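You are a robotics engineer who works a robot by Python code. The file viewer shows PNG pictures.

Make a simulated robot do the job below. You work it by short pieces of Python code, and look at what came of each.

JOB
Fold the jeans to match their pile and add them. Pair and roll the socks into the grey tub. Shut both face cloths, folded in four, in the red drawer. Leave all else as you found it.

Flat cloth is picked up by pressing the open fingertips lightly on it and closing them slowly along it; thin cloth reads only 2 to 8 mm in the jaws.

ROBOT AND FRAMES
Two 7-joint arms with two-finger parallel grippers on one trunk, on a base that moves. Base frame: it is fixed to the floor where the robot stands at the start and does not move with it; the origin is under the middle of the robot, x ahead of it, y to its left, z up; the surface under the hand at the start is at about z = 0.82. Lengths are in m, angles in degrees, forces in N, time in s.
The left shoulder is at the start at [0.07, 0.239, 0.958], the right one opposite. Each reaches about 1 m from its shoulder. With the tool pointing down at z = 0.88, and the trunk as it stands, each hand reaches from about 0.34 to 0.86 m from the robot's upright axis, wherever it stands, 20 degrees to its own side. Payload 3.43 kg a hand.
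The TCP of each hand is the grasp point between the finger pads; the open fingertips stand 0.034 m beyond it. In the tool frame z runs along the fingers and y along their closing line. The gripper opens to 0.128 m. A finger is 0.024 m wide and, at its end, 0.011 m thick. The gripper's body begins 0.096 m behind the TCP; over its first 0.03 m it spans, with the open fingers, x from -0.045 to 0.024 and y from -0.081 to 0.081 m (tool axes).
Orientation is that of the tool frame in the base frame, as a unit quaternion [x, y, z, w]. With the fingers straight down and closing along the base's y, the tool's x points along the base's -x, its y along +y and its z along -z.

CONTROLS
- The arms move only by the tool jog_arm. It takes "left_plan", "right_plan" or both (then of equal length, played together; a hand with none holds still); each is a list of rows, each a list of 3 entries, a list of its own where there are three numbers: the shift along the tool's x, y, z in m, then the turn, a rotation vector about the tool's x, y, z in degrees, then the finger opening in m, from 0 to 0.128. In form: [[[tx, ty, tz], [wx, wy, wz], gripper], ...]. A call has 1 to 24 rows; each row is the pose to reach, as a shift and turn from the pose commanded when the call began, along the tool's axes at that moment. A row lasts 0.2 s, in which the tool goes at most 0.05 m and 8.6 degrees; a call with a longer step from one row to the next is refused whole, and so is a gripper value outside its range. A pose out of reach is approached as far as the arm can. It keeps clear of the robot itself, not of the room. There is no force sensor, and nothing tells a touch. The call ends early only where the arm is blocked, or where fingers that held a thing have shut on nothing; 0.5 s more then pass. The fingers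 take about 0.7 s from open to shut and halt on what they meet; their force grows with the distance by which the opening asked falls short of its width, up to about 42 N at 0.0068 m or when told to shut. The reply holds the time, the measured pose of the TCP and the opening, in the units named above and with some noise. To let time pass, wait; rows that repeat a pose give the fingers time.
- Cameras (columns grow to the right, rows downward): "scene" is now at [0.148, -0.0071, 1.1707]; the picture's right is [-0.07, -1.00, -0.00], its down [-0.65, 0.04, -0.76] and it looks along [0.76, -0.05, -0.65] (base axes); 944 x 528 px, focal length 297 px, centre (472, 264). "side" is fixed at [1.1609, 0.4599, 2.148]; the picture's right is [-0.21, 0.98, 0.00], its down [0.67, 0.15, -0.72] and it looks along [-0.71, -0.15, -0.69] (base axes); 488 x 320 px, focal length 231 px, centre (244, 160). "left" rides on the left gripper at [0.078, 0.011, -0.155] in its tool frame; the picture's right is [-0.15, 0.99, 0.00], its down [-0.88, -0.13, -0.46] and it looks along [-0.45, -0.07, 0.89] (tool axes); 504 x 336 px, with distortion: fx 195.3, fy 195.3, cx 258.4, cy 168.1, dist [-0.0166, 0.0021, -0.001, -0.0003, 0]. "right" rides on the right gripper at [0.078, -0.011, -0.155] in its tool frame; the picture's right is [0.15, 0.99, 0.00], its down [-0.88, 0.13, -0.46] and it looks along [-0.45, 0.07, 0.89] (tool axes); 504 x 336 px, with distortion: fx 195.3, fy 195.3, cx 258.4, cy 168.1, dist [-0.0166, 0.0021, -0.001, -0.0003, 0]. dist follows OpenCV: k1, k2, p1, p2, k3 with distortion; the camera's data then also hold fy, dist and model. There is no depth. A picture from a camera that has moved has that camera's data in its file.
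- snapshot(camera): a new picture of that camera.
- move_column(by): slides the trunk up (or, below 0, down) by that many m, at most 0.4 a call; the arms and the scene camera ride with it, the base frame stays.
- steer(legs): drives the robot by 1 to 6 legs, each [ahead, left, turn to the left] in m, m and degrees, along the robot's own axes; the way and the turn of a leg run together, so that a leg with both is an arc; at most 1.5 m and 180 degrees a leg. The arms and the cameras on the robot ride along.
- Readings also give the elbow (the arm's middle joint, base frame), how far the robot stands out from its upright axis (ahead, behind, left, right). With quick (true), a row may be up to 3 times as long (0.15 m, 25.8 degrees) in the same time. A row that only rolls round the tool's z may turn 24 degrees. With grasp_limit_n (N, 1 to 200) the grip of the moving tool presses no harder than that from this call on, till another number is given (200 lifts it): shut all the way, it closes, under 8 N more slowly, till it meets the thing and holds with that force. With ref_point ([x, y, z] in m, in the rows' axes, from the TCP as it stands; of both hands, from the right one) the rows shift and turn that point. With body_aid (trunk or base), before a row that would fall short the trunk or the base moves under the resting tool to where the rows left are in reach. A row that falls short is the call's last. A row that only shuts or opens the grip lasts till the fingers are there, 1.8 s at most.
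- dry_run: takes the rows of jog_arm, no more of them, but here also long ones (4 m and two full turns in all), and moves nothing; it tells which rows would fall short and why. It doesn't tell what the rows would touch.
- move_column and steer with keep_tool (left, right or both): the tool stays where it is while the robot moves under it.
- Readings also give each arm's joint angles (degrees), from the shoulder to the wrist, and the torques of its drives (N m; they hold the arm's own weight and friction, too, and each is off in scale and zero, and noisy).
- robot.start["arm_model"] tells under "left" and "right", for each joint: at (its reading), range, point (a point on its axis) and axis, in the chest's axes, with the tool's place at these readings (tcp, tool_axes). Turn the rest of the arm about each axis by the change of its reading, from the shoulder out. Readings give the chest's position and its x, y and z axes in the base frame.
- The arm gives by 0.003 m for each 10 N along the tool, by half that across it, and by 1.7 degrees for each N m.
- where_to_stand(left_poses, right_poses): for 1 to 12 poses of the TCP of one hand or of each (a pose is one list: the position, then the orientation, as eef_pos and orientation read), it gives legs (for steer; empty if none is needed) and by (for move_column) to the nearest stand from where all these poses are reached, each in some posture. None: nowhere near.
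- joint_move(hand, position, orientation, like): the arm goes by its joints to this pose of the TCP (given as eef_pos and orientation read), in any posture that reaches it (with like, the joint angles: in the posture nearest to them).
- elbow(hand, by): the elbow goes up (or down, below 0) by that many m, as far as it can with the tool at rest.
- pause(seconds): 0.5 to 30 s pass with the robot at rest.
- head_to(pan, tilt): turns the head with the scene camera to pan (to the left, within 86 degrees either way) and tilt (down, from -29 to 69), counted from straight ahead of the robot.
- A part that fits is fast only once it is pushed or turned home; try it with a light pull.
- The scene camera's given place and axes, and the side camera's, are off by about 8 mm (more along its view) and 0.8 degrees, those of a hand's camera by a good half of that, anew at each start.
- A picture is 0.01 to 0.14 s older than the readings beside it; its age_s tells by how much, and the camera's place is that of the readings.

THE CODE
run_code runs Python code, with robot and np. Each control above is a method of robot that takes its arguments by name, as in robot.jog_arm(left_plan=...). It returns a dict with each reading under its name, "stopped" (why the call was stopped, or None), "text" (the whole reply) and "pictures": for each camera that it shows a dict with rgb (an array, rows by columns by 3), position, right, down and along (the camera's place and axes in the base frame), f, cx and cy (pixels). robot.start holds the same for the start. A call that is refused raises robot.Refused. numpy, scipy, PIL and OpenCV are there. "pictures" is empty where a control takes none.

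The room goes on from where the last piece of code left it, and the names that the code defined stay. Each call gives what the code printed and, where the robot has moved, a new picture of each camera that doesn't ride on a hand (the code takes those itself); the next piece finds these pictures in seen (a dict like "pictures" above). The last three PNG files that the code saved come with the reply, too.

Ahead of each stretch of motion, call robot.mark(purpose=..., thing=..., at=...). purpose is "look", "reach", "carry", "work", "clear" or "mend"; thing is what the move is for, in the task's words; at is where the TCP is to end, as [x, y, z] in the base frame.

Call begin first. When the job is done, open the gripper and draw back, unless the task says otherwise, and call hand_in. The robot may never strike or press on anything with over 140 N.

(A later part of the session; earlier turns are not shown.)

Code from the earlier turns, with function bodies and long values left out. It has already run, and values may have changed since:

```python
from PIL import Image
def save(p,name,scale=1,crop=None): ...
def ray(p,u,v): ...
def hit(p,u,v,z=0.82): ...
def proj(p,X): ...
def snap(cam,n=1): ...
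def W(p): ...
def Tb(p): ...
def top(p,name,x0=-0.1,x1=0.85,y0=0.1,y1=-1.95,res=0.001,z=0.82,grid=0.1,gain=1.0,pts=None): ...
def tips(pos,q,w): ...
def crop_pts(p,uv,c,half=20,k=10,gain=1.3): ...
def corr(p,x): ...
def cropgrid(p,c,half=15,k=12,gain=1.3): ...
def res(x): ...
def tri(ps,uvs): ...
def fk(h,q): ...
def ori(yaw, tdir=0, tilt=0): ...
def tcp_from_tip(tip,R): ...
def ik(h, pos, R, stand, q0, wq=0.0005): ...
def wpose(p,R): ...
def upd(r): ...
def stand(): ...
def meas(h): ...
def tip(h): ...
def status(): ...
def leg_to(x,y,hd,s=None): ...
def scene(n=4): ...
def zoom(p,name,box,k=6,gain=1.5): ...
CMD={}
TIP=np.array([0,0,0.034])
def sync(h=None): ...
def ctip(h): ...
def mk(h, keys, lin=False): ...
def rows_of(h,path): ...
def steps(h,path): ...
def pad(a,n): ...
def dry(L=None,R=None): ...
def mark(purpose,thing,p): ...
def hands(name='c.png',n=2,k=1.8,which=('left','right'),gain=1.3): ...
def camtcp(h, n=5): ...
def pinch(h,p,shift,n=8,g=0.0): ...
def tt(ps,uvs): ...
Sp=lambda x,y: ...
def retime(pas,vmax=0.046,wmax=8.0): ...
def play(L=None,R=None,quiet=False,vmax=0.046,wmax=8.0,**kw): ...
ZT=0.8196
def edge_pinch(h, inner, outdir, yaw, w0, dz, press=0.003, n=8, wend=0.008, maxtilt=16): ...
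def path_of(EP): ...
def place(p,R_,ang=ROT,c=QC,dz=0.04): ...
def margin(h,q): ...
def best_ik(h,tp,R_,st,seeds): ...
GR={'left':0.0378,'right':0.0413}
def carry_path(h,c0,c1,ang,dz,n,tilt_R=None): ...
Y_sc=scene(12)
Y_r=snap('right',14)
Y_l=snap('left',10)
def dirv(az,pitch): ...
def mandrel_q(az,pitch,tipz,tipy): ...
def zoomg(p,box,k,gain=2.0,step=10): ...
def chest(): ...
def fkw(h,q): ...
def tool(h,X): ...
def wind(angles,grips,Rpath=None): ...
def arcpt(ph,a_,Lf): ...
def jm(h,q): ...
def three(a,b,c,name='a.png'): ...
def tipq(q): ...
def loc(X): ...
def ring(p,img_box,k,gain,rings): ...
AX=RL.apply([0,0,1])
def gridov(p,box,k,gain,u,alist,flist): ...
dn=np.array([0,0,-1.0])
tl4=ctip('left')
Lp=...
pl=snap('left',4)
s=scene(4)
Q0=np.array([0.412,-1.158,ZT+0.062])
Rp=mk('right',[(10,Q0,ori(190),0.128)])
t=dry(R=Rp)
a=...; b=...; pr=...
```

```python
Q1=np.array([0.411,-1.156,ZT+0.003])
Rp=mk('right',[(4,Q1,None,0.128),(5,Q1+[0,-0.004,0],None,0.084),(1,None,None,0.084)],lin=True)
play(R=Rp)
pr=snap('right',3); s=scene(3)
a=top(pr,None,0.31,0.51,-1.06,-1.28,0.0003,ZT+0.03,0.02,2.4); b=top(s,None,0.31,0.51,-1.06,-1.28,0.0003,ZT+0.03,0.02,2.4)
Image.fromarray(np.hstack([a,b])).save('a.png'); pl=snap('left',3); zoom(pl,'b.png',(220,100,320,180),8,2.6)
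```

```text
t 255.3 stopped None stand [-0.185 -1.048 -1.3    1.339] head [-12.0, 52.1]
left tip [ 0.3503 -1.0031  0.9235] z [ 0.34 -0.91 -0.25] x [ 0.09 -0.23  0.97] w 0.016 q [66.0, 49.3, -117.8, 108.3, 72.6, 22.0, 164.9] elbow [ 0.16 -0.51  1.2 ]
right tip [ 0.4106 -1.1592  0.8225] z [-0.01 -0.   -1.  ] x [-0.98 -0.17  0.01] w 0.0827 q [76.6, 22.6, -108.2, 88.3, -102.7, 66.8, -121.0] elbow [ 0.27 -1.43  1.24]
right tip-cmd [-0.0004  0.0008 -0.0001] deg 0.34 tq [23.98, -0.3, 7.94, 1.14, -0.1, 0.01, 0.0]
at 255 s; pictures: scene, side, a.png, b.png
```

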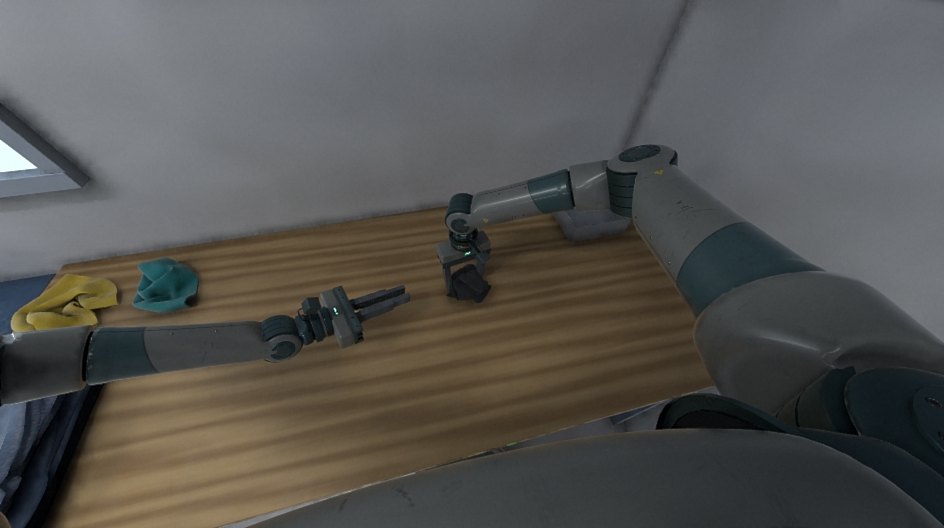

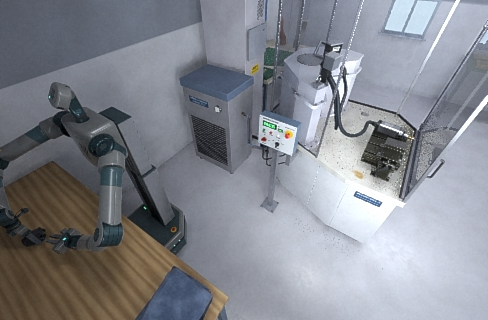

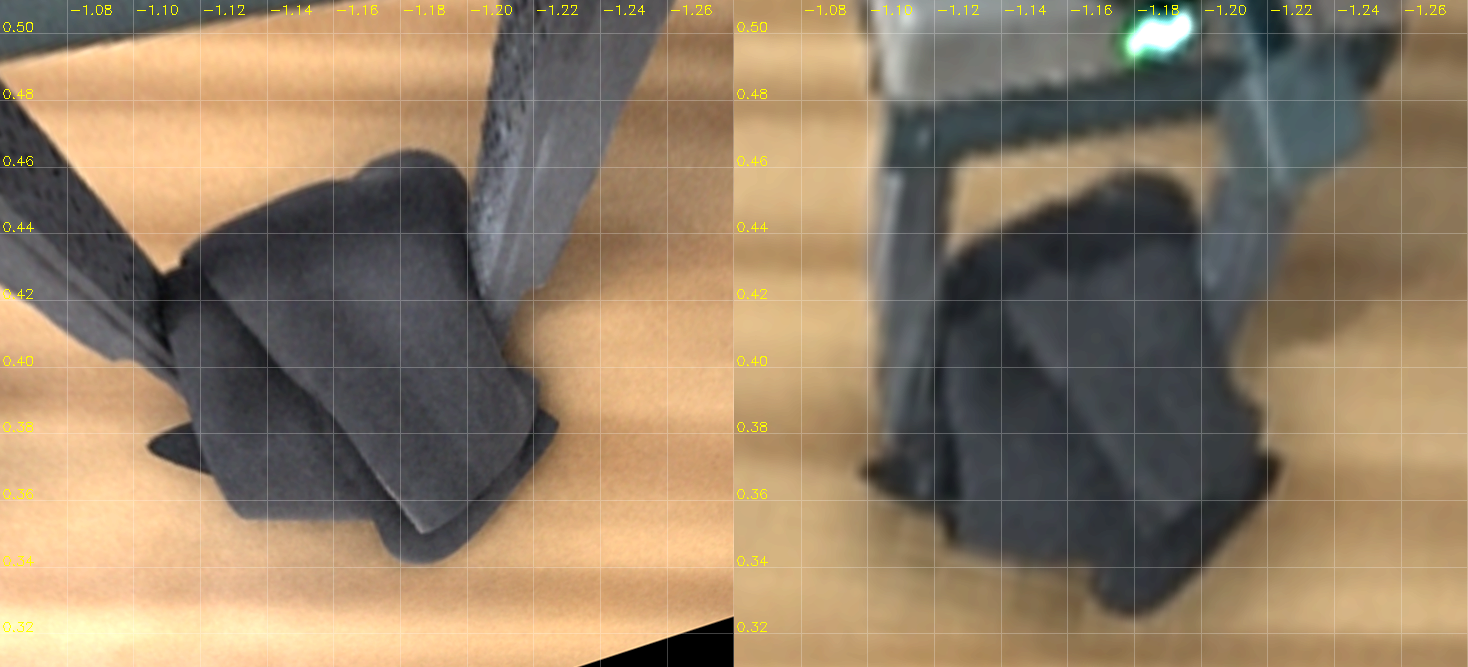

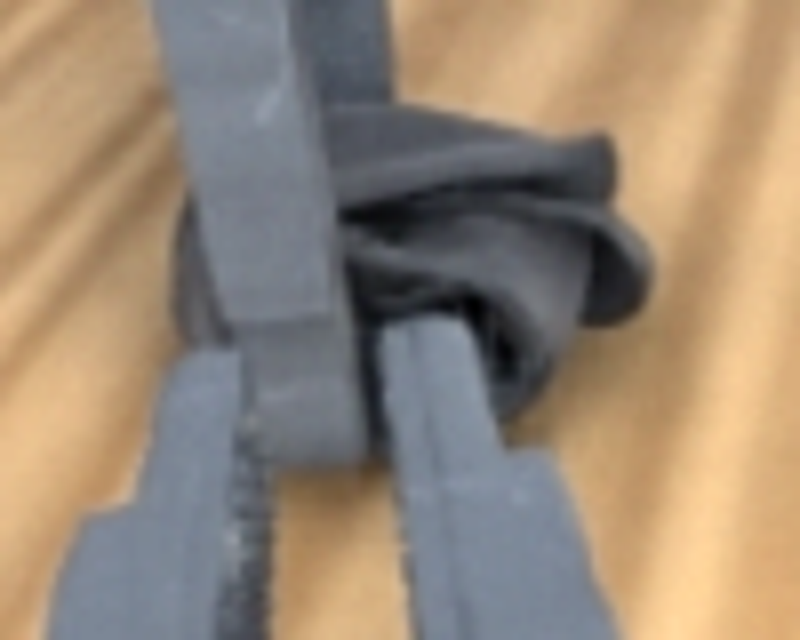

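```python
Q2=np.array([0.395,-1.170,ZT])
t0=ctip('right')
Rp=mk('right',[(2,t0+[0,0,0.004],None,0.112),(3,t0+[0,0,0.066],None,0.128),(9,Q2+[0,0,0.066],ori(120),0.128),(4,Q2+[0,0,0.003],None,0.128)])
t=dry(R=Rp)
if 'every row' in t:
    mark('reach','rolled socks',Q2)
    play(R=Rp)
    pr=snap('right',2); s=scene(2)
    a=top(pr,None,0.31,0.51,-1.06,-1.28,0.0003,ZT+0.03,0.02,2.4); b=top(s,None,0.31,0.51,-1.06,-1.28,0.0003,ZT+0.03,0.02,2.4)
    Image.fromarray(np.hstack([a,b])).save('a.png'); pl=snap('left',2); zoom(pl,'b.png',(210,90,340,190),7,2.6)
```

```text
right max step [0.029 7.778] rows 18
every row is in reach
t 259.4 stopped None stand [-0.185 -1.048 -1.3    1.339] head [-12.0, 52.1]
left tip [ 0.3503 -1.0032  0.9234] z [ 0.34 -0.91 -0.25] x [ 0.09 -0.23  0.97] w 0.016 q [66.0, 49.3, -117.8, 108.3, 72.6, 22.0, 164.9] elbow [ 0.16 -0.51  1.2 ]
right tip [ 0.3946 -1.1699  0.8227] z [-0.  0. -1.] x [-0.5   0.87  0.  ] w 0.1275 q [74.1, 25.6, -104.8, 92.3, -106.3, 69.4, -49.7] elbow [ 0.26 -1.45  1.22]
right tip-cmd [-0.0004  0.0001  0.0001] deg 0.12 tq [22.31, 1.03, 7.9, 1.59, -0.15, -0.13, 0.06]
at 259 s; pictures: scene, side, a.png, b.png
```

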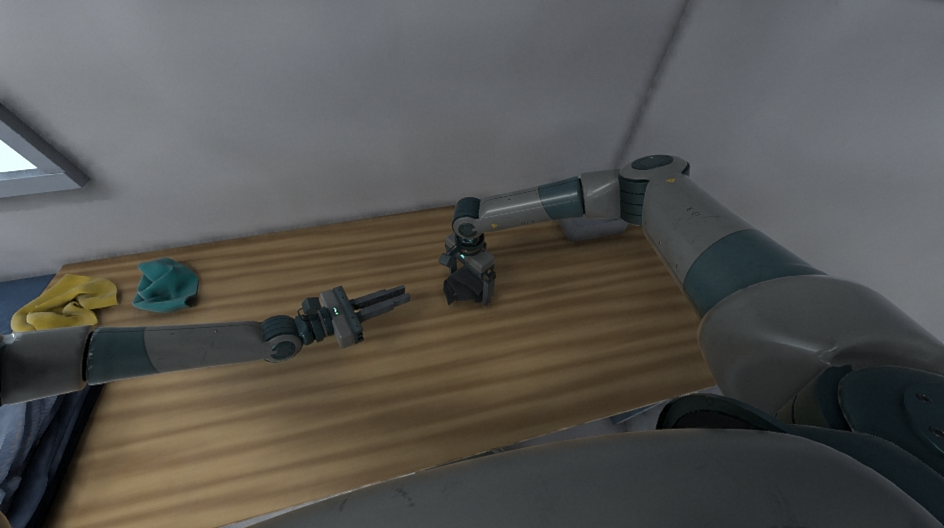

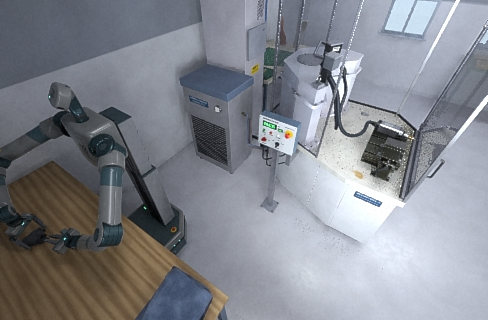

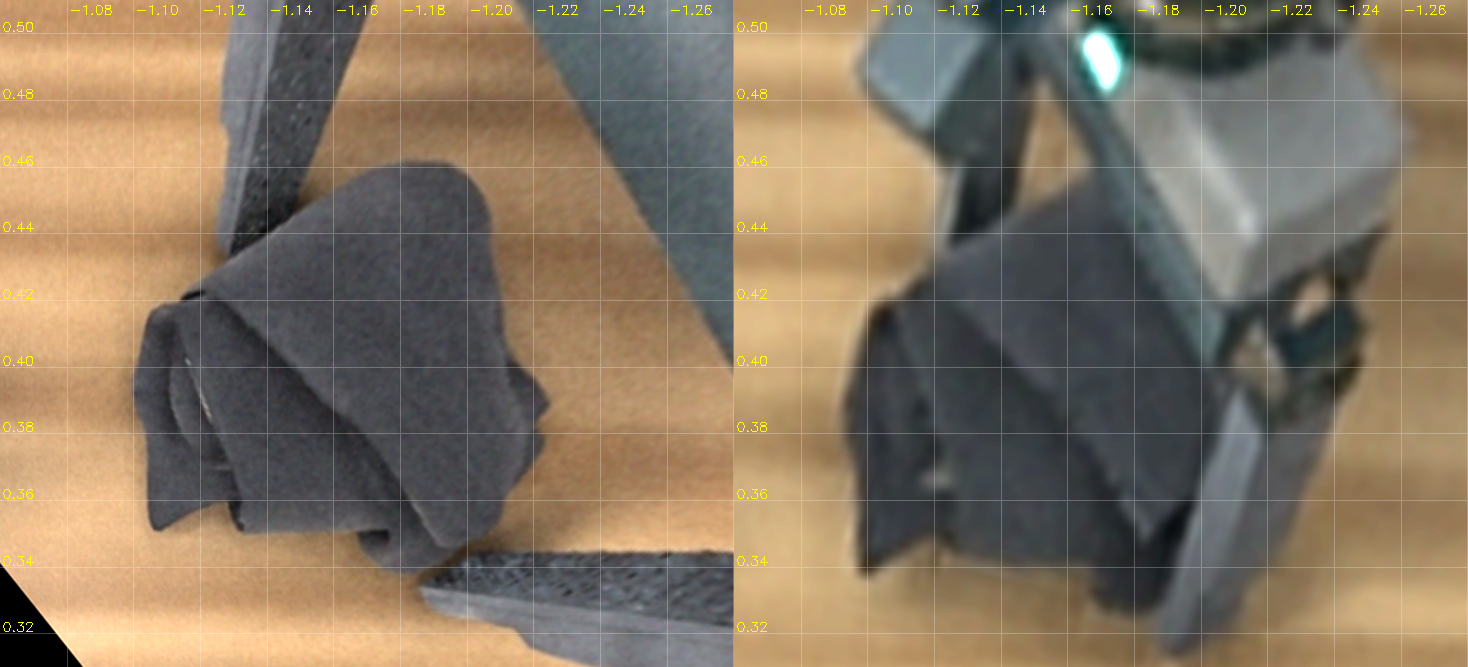

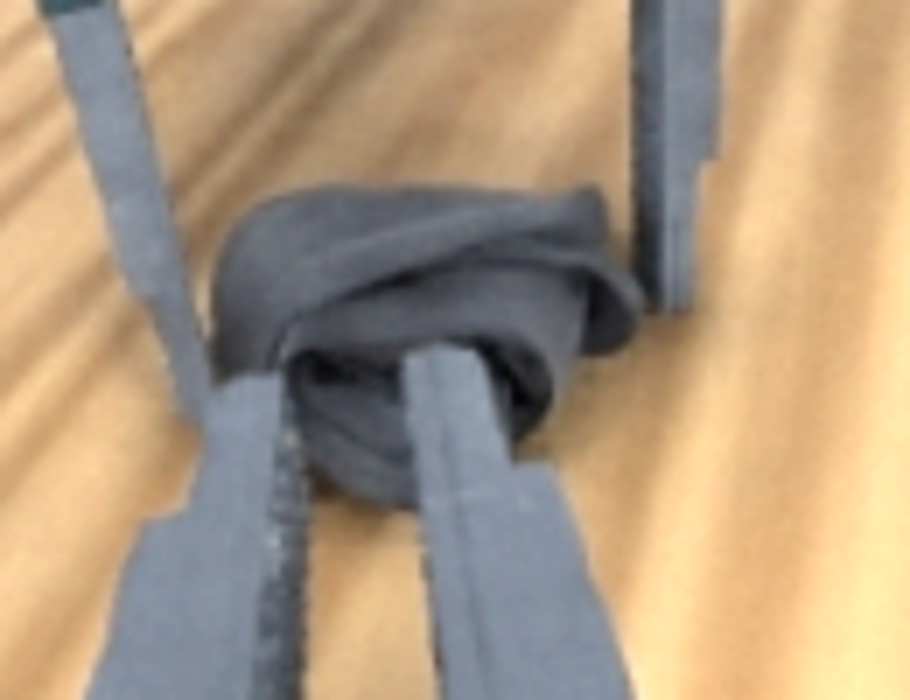

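```python
def scoop(c,yaw,uaz,seq,z0=0.003):
    out=[]
    for w,l in seq:
        R_=ori(yaw,uaz,l); M=np.array([c[0],c[1],ZT+z0+(w/2+0.011)*abs(np.sin(np.radians(l)))])
        out.append((M-R_.apply(TIP),R_,w))
    return out
seq=[(0.126,-6),(0.120,-12),(0.110,-12),(0.100,-10),(0.090,-7),(0.080,-3),(0.070,0),(0.060,3),(0.050,6),(0.046,8),(0.046,8)]
Rp=scoop(Q2,120,30,seq)
t=dry(R=Rp)
if 'every row' in t:
    mark('reach','rolled socks',Q2)
    play(R=Rp)
    pr=snap('right',2); s=scene(2)
    a=top(pr,None,0.31,0.51,-1.06,-1.28,0.0003,ZT+0.03,0.02,2.4); b=top(s,None,0.31,0.51,-1.06,-1.28,0.0003,ZT+0.03,0.02,2.4)
    Image.fromarray(np.hstack([a,b])).save('a.png'); pl=snap('left',2); zoom(pl,'b.png',(210,90,340,190),7,2.6)
```

```text
right max step [0.008 6.   ] rows 11
every row is in reach
t 262.3 stopped None stand [-0.185 -1.048 -1.3    1.339] head [-12.0, 52.1]
left tip [ 0.3502 -1.0037  0.9234] z [ 0.34 -0.91 -0.25] x [ 0.09 -0.23  0.97] w 0.016 q [66.0, 49.2, -117.8, 108.1, 72.5, 22.0, 165.0] elbow [ 0.16 -0.51  1.2 ]
right tip [ 0.3942 -1.1696  0.8306] z [ 0.12  0.07 -0.99] x [-0.5   0.86 -0.  ] w 0.0441 q [73.6, 29.6, -104.7, 99.8, -115.1, 65.2, -43.8] elbow [ 0.24 -1.48  1.22]
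right tip-cmd [-0.0008  0.0004  0.0033] deg 0.39 tq [19.17, 0.38, 5.85, 1.14, -0.26, -0.26, 0.01]
at 262 s; pictures: scene, side, a.png, b.png
```

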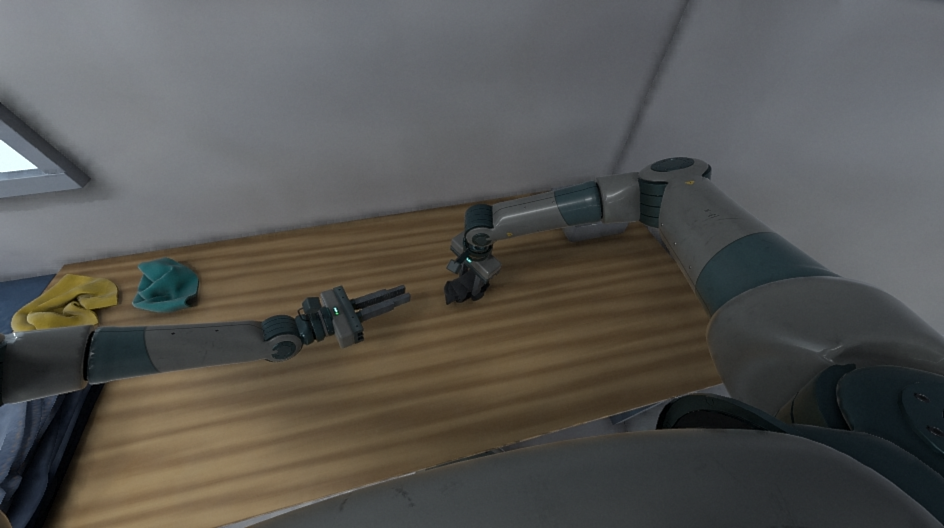

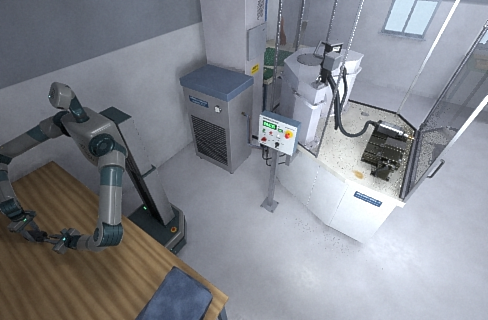

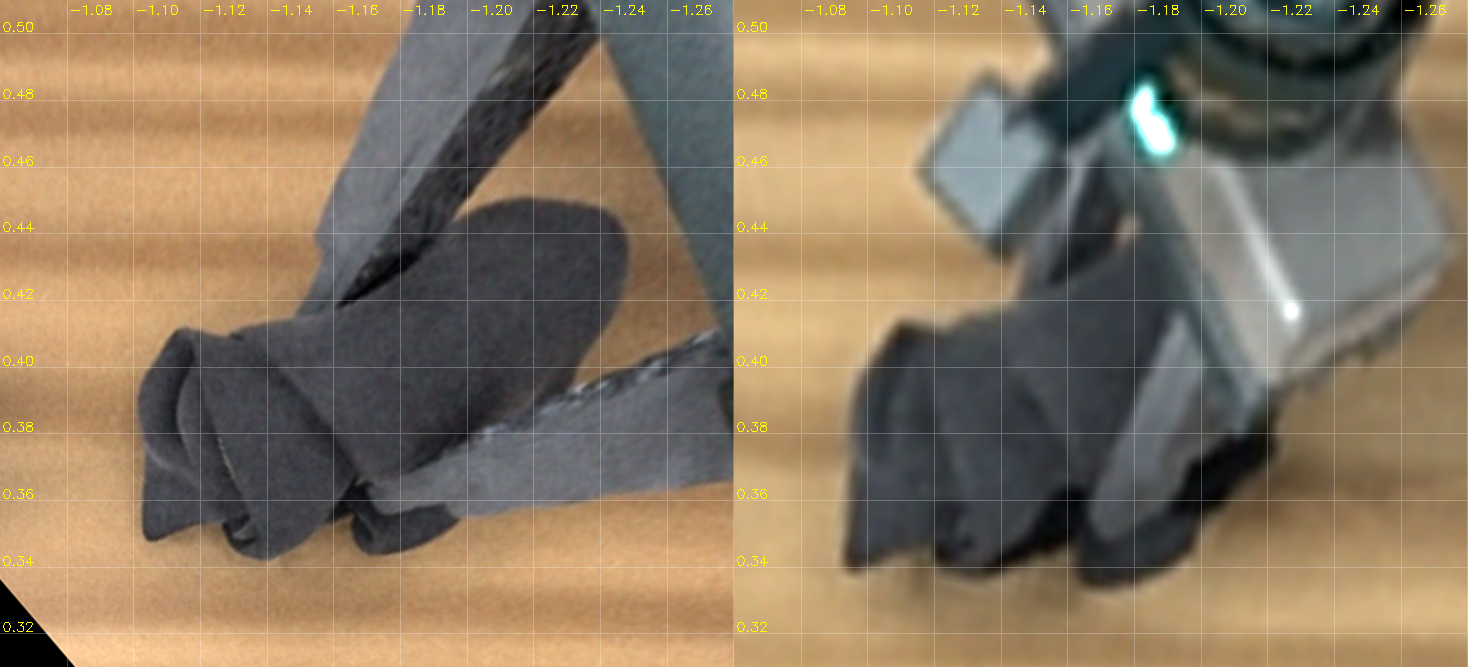

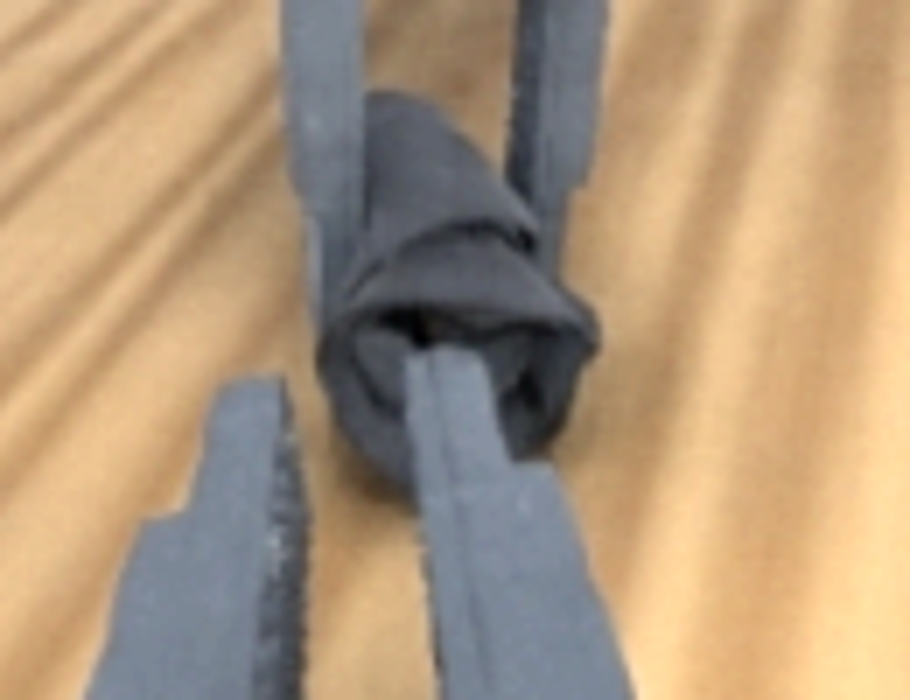

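```python
t0=ctip('right')
Rp=mk('right',[(2,t0+[0,0,0.005],None,0.036),(4,t0+[0.005,-0.015,0.06],None,0.036)])
mark('carry','rolled socks',[0.595,-1.64,ZT+0.02])
play(R=Rp)
pr=snap('right',2); s=scene(2); pl=snap('left',2)
a=zoom(pl,None,(200,40,340,190),5,2.6); b=zoom(pr,None,(170,60,350,253),750/193,2.6); c=zoom(s,None,(420,220,520,320),7.5,2.2)
Image.fromarray(np.hstack([a[:748],b[:748],c[:748]])).save('a.png')
top(s,'b.png',0.40,0.80,-1.43,-1.85,0.0006,ZT+0.07,0.05,1.8)
```

```text
t 264.0 stopped None stand [-0.185 -1.048 -1.3    1.338] head [-12.0, 52.1]
left tip [ 0.3505 -1.0038  0.9233] z [ 0.34 -0.91 -0.25] x [ 0.09 -0.23  0.97] w 0.016 q [66.1, 49.3, -117.7, 108.4, 72.7, 21.9, 164.9] elbow [ 0.16 -0.51  1.2 ]
right tip [ 0.3996 -1.185   0.8876] z [ 0.12  0.07 -0.99] x [-0.5   0.86  0.  ] w 0.0343 q [79.1, 33.0, -103.6, 104.4, -110.2, 67.7, -44.9] elbow [ 0.24 -1.5   1.26]
right tip-cmd [-0.0004  0.      0.0003] deg 0.26 tq [22.49, 1.18, 8.87, 1.35, -0.14, -0.06, -0.04]
at 264 s; pictures: scene, side, b.png
```

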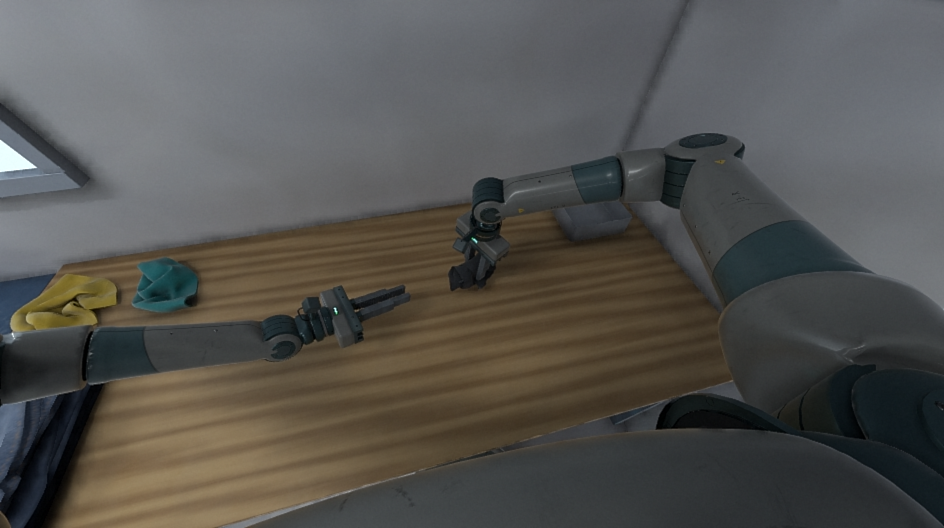

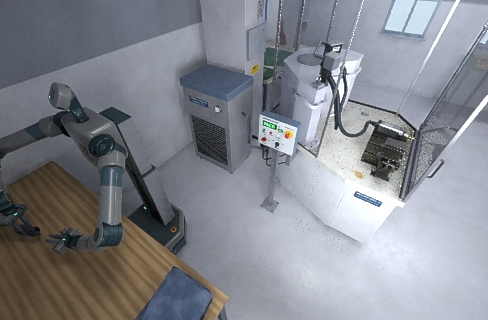

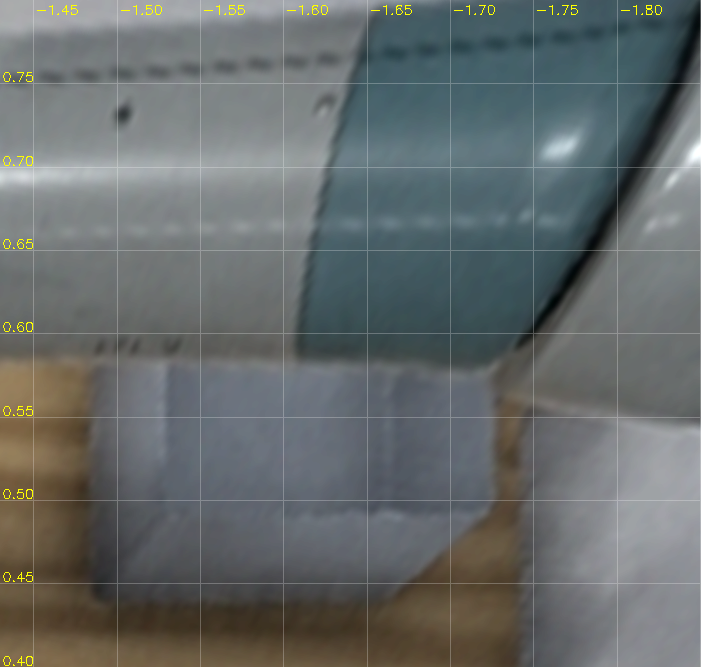

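View a.png

```text
The path a.png is not an absolute path, it should start with `/`. Maybe you meant /a.png?
```

```python
Image.fromarray(np.hstack([a[:748],b[:748],c[:748]])).resize((1700,int(748*1700/(a.shape[1]+b.shape[1]+c.shape[1])))).save('d.png')
```

```text
at 264 s; pictures: d.png
```

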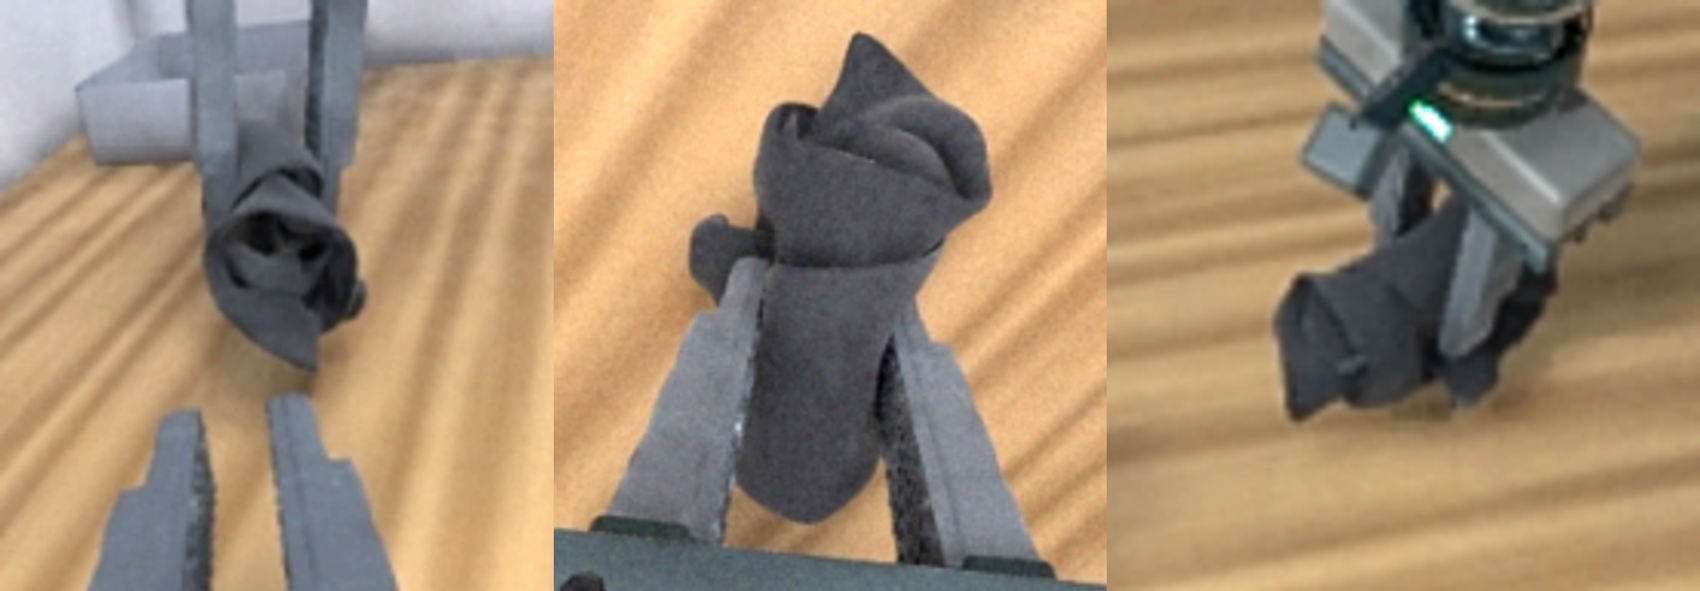

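```python
t0=ctip('right')
Rp=mk('right',[(3,t0+[0.03,-0.08,0.06],ori(116,26,11),None),(7,[0.57,-1.57,ZT+0.135],ori(104,14,22),None),(3,[0.612,-1.642,ZT+0.105],ori(100,10,26),None)])
R2=Rp+[(np.array([0.597,-1.645,ZT+0.024])-ori(100,10,26).apply(TIP),ori(100,10,26),0.036)]
t=dry(R=R2)
if 'every row' in t:
    play(R=Rp)
    pr=snap('right',2); s=scene(2)
    top(pr,'a.png',0.40,0.80,-1.43,-1.85,0.0006,ZT+0.07,0.05,1.8); zoom(pr,'b.png',(0,0,504,336),2,1.8)
```

```text
right max step [0.082 2.324] rows 14
every row is in reach
t 268.4 stopped None stand [-0.185 -1.048 -1.3    1.338] head [-12.0, 52.1]
left tip [ 0.3505 -1.0048  0.9233] z [ 0.34 -0.91 -0.25] x [ 0.09 -0.23  0.97] w 0.016 q [66.1, 49.3, -117.7, 108.3, 72.7, 21.9, 164.8] elbow [ 0.16 -0.51  1.2 ]
right tip [ 0.6123 -1.6413  0.9234] z [ 0.43  0.08 -0.9 ] x [-0.18  0.98  0.  ] w 0.0343 q [74.5, 47.5, -89.1, 42.0, -79.4, 50.5, -111.9] elbow [ 0.17 -1.59  1.26]
right tip-cmd [ 0.0003  0.0007 -0.0012] deg 0.25 tq [23.74, 6.6, 6.55, -0.36, -0.06, -0.47, 0.08]
at 269 s; pictures: scene, side, a.png, b.png
```

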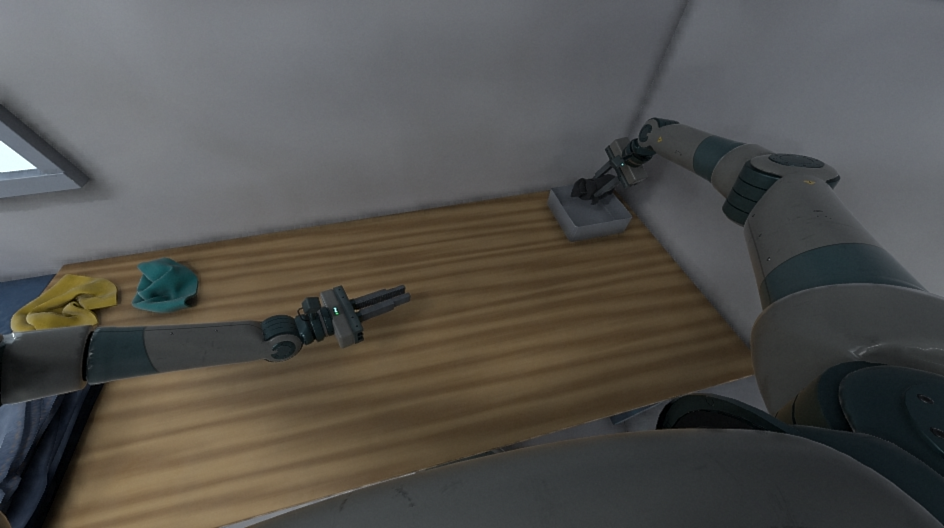

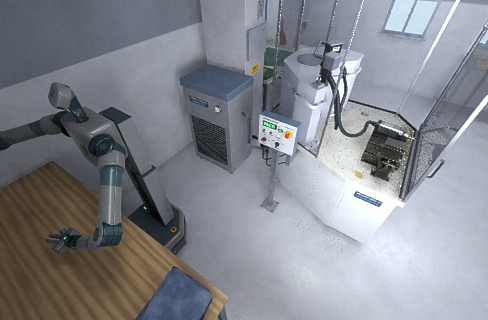

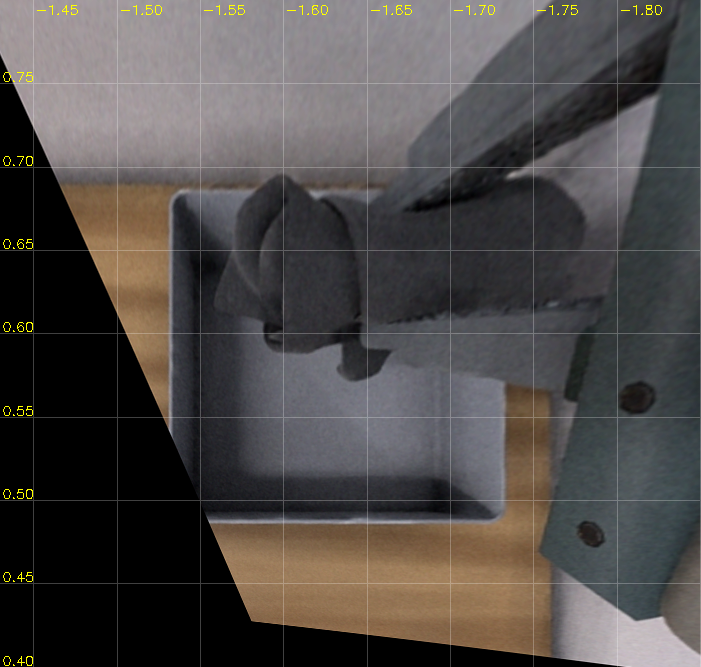

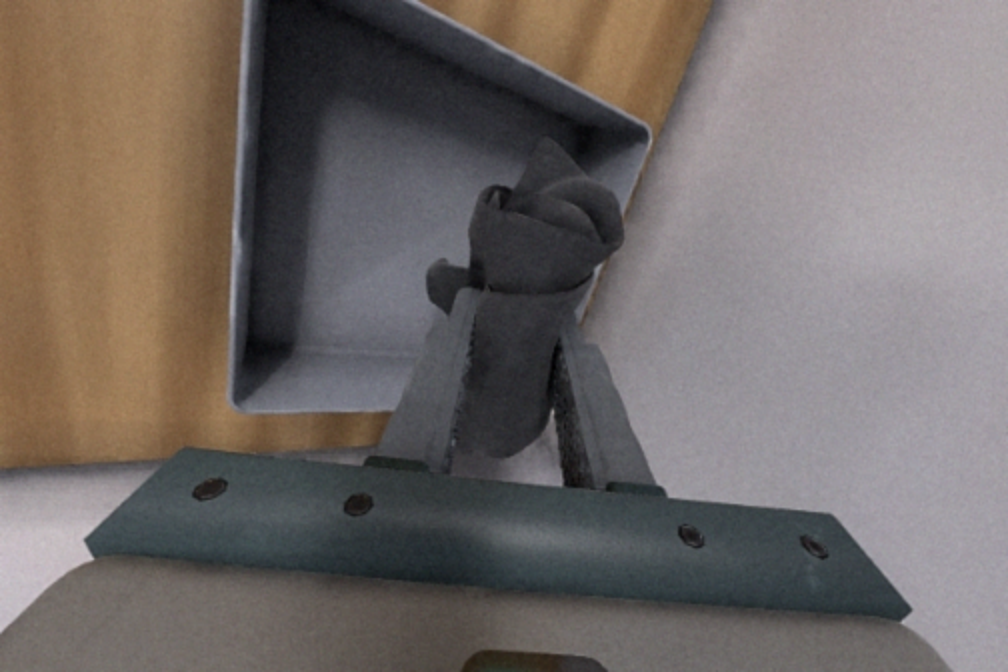

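```python
Rp=mk('right',[(3,[0.622,-1.648,ZT+0.05],None,None),(2,[0.615,-1.65,ZT+0.03],None,None),(3,[0.593,-1.653,ZT+0.024],None,None),(5,[0.585,-1.654,ZT+0.028],ori(100,10,18),0.105)])
t=dry(R=Rp)
if 'every row' in t:
    mark('carry','rolled socks',[0.59,-1.653,ZT+0.024])
    play(R=Rp)
    pr=snap('right',2); s=scene(2)
    top(pr,'a.png',0.46,0.72,-1.50,-1.76,0.0004,ZT+0.03,0.02,2.2); zoom(s,'b.png',(530,150,660,250),7,2.0)
```

```text
right max step [0.023 1.6  ] rows 13
every row is in reach
t 271.7 stopped None stand [-0.185 -1.048 -1.3    1.339] head [-12.0, 52.1]
left tip [ 0.3505 -1.0045  0.9233] z [ 0.34 -0.91 -0.25] x [ 0.09 -0.23  0.97] w 0.016 q [66.0, 49.3, -117.7, 108.3, 72.7, 21.9, 164.8] elbow [ 0.16 -0.51  1.2 ]
right tip [ 0.5856 -1.6539  0.8465] z [ 0.3   0.06 -0.95] x [-0.18  0.98  0.  ] w 0.1045 q [68.8, 37.4, -84.6, 20.3, -77.9, 56.2, -124.4] elbow [ 0.21 -1.53  1.21]
right tip-cmd [ 0.0006  0.0001 -0.0011] deg 0.25 tq [24.5, 7.08, 3.07, -0.35, -0.06, -0.36, 0.04]
at 272 s; pictures: scene, side, a.png, b.png
```

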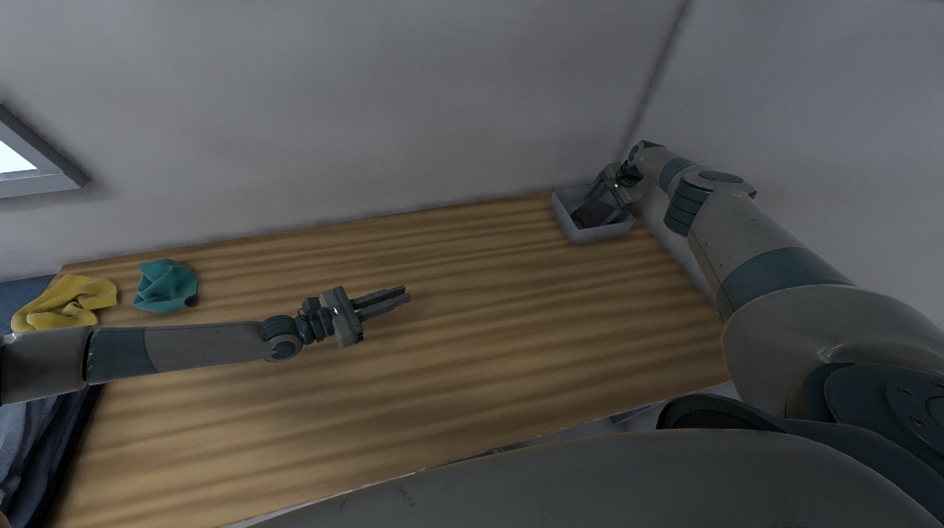

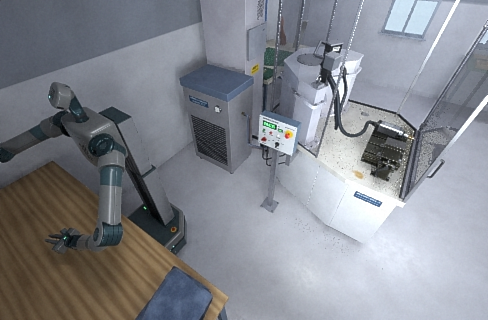

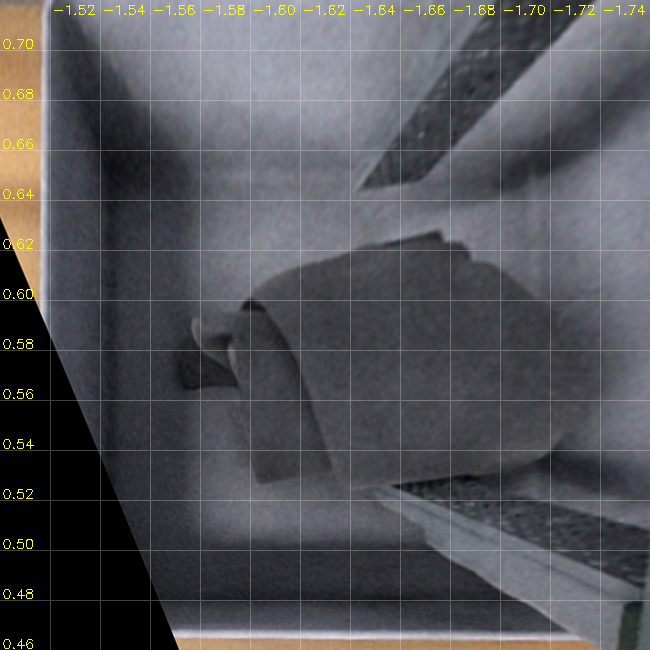

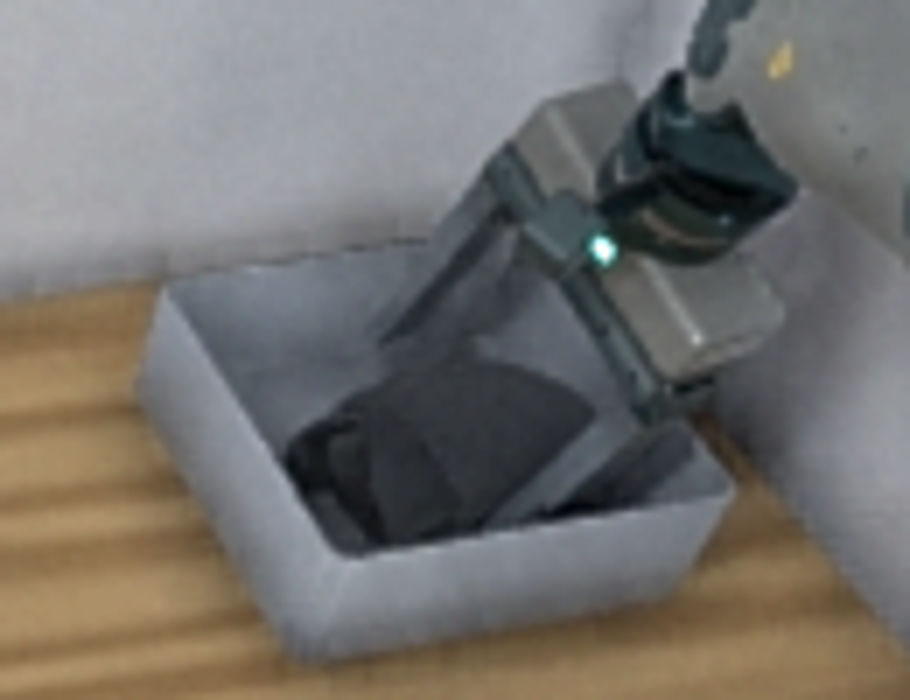

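```python
t0=ctip('right')
Rp=mk('right',[(2,t0+[-0.003,0,0.003],None,0.116),(4,t0+[-0.012,-0.002,0.07],None,0.116),(3,t0+[-0.04,0.03,0.14],None,0.10)])
mark('clear','rolled socks',t0+[-0.04,0.03,0.14])
play(R=Rp)
pr=snap('right',3); s=scene(3)
a=top(pr,None,0.44,0.72,-1.50,-1.78,0.0004,ZT+0.03,0.02,2.2); b=top(pr,None,0.44,0.72,-1.50,-1.78,0.0004,ZT+0.07,0.02,2.2); Image.fromarray(np.hstack([a,b])).save('e.png'); zoom(s,'f.png',(530,150,660,250),7,2.0)
```

```text
t 274.3 stopped None stand [-0.185 -1.048 -1.3    1.338] head [-12.0, 52.1]
left tip [ 0.3505 -1.0048  0.9232] z [ 0.34 -0.91 -0.25] x [ 0.09 -0.23  0.97] w 0.016 q [66.1, 49.3, -117.8, 108.3, 72.6, 22.0, 165.0] elbow [ 0.16 -0.51  1.2 ]
right tip [ 0.5443 -1.6234  0.9873] z [ 0.31  0.06 -0.95] x [-0.17  0.98  0.  ] w 0.0994 q [82.5, 57.6, -92.6, 64.8, -88.4, 62.0, -94.5] elbow [ 0.12 -1.64  1.3 ]
right tip-cmd [-0.0007  0.0006 -0.0003] deg 0.14 tq [20.43, 2.96, 8.36, -0.4, -0.05, -0.24, 0.0]
at 274 s; pictures: scene, side, e.png, f.png
```

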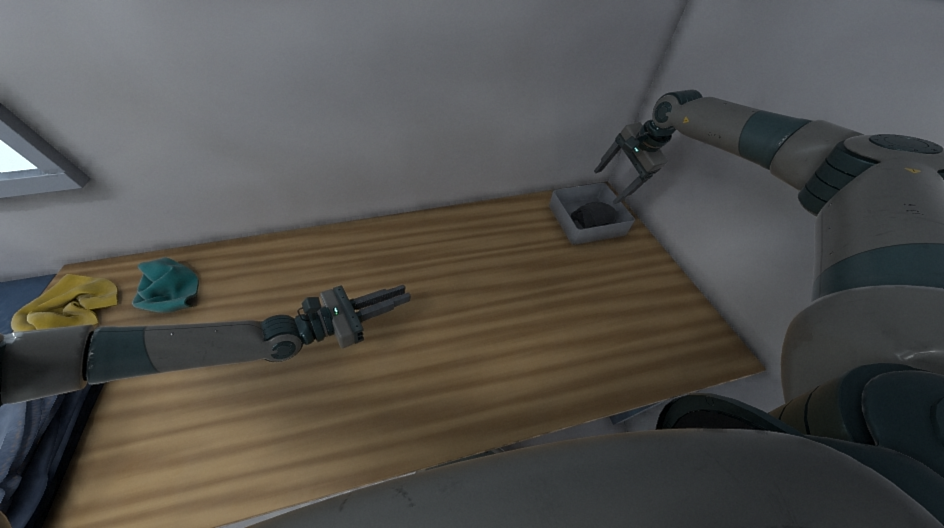

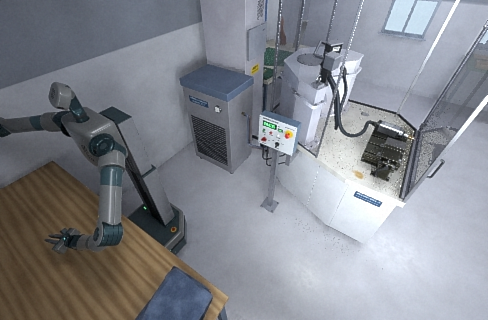

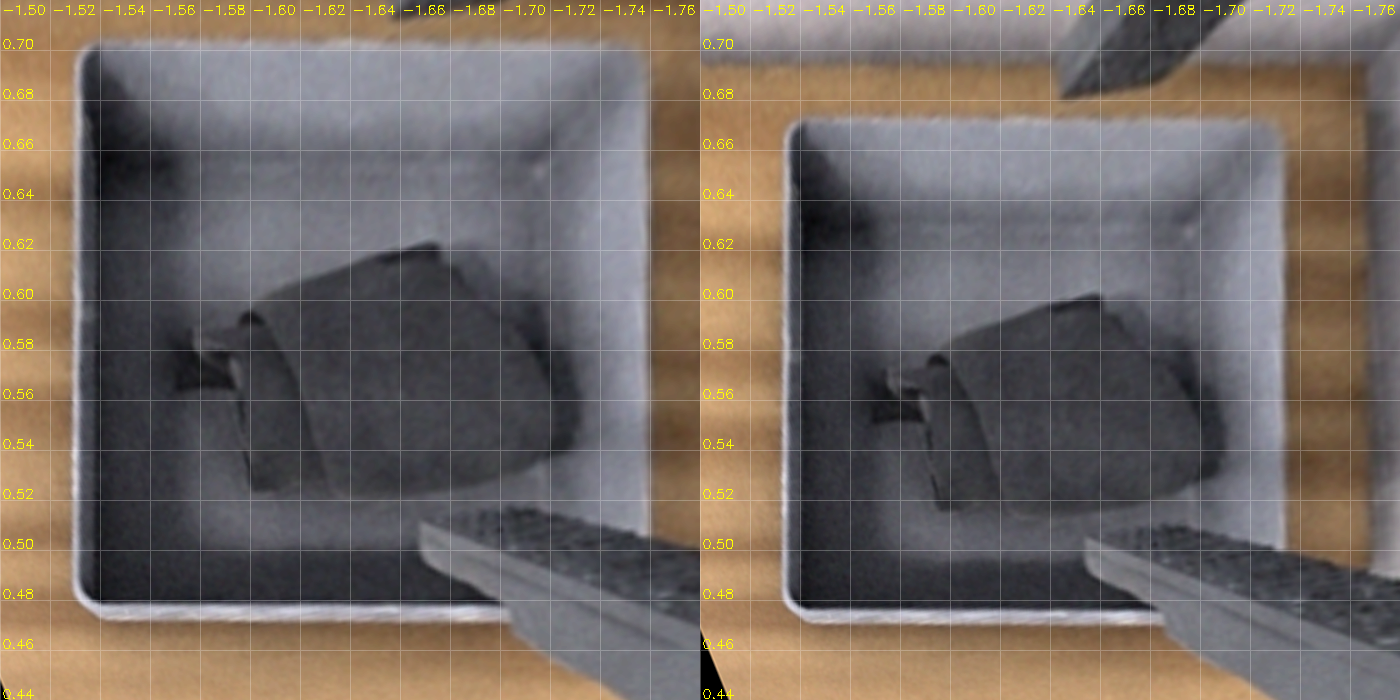

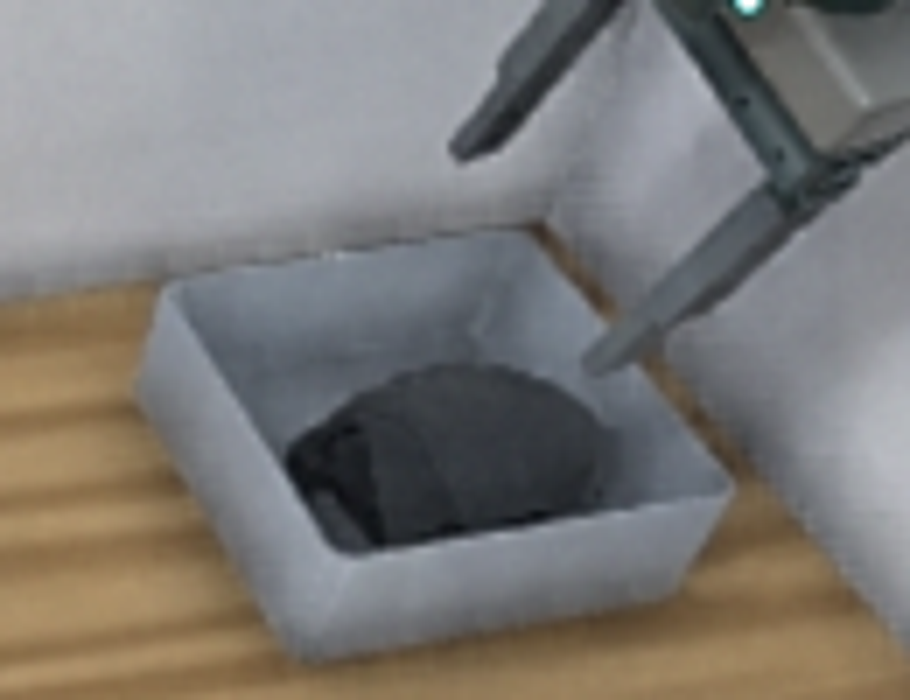

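```python
s=scene(6)
zoom(s,'e.png',(0,240,220,350),7,1.6)
ims=[]
for p in (Y_r,Y_sc,Y_l):
    ims.append(top(p,None,0.42,0.78,0.02,-0.48,0.0008,ZT+0.015,0.05,1.5))
Image.fromarray(np.hstack(ims)).save('f.png')
for p in (Y_r,Y_sc,Y_l): print(Tb(p['position']))
```

```text
[ 0.4378 -0.1007  1.1951]
[-0.1292 -0.4805  1.4628]
[-0.0142 -0.2724  1.1887]
at 274 s; pictures: e.png, f.png
```

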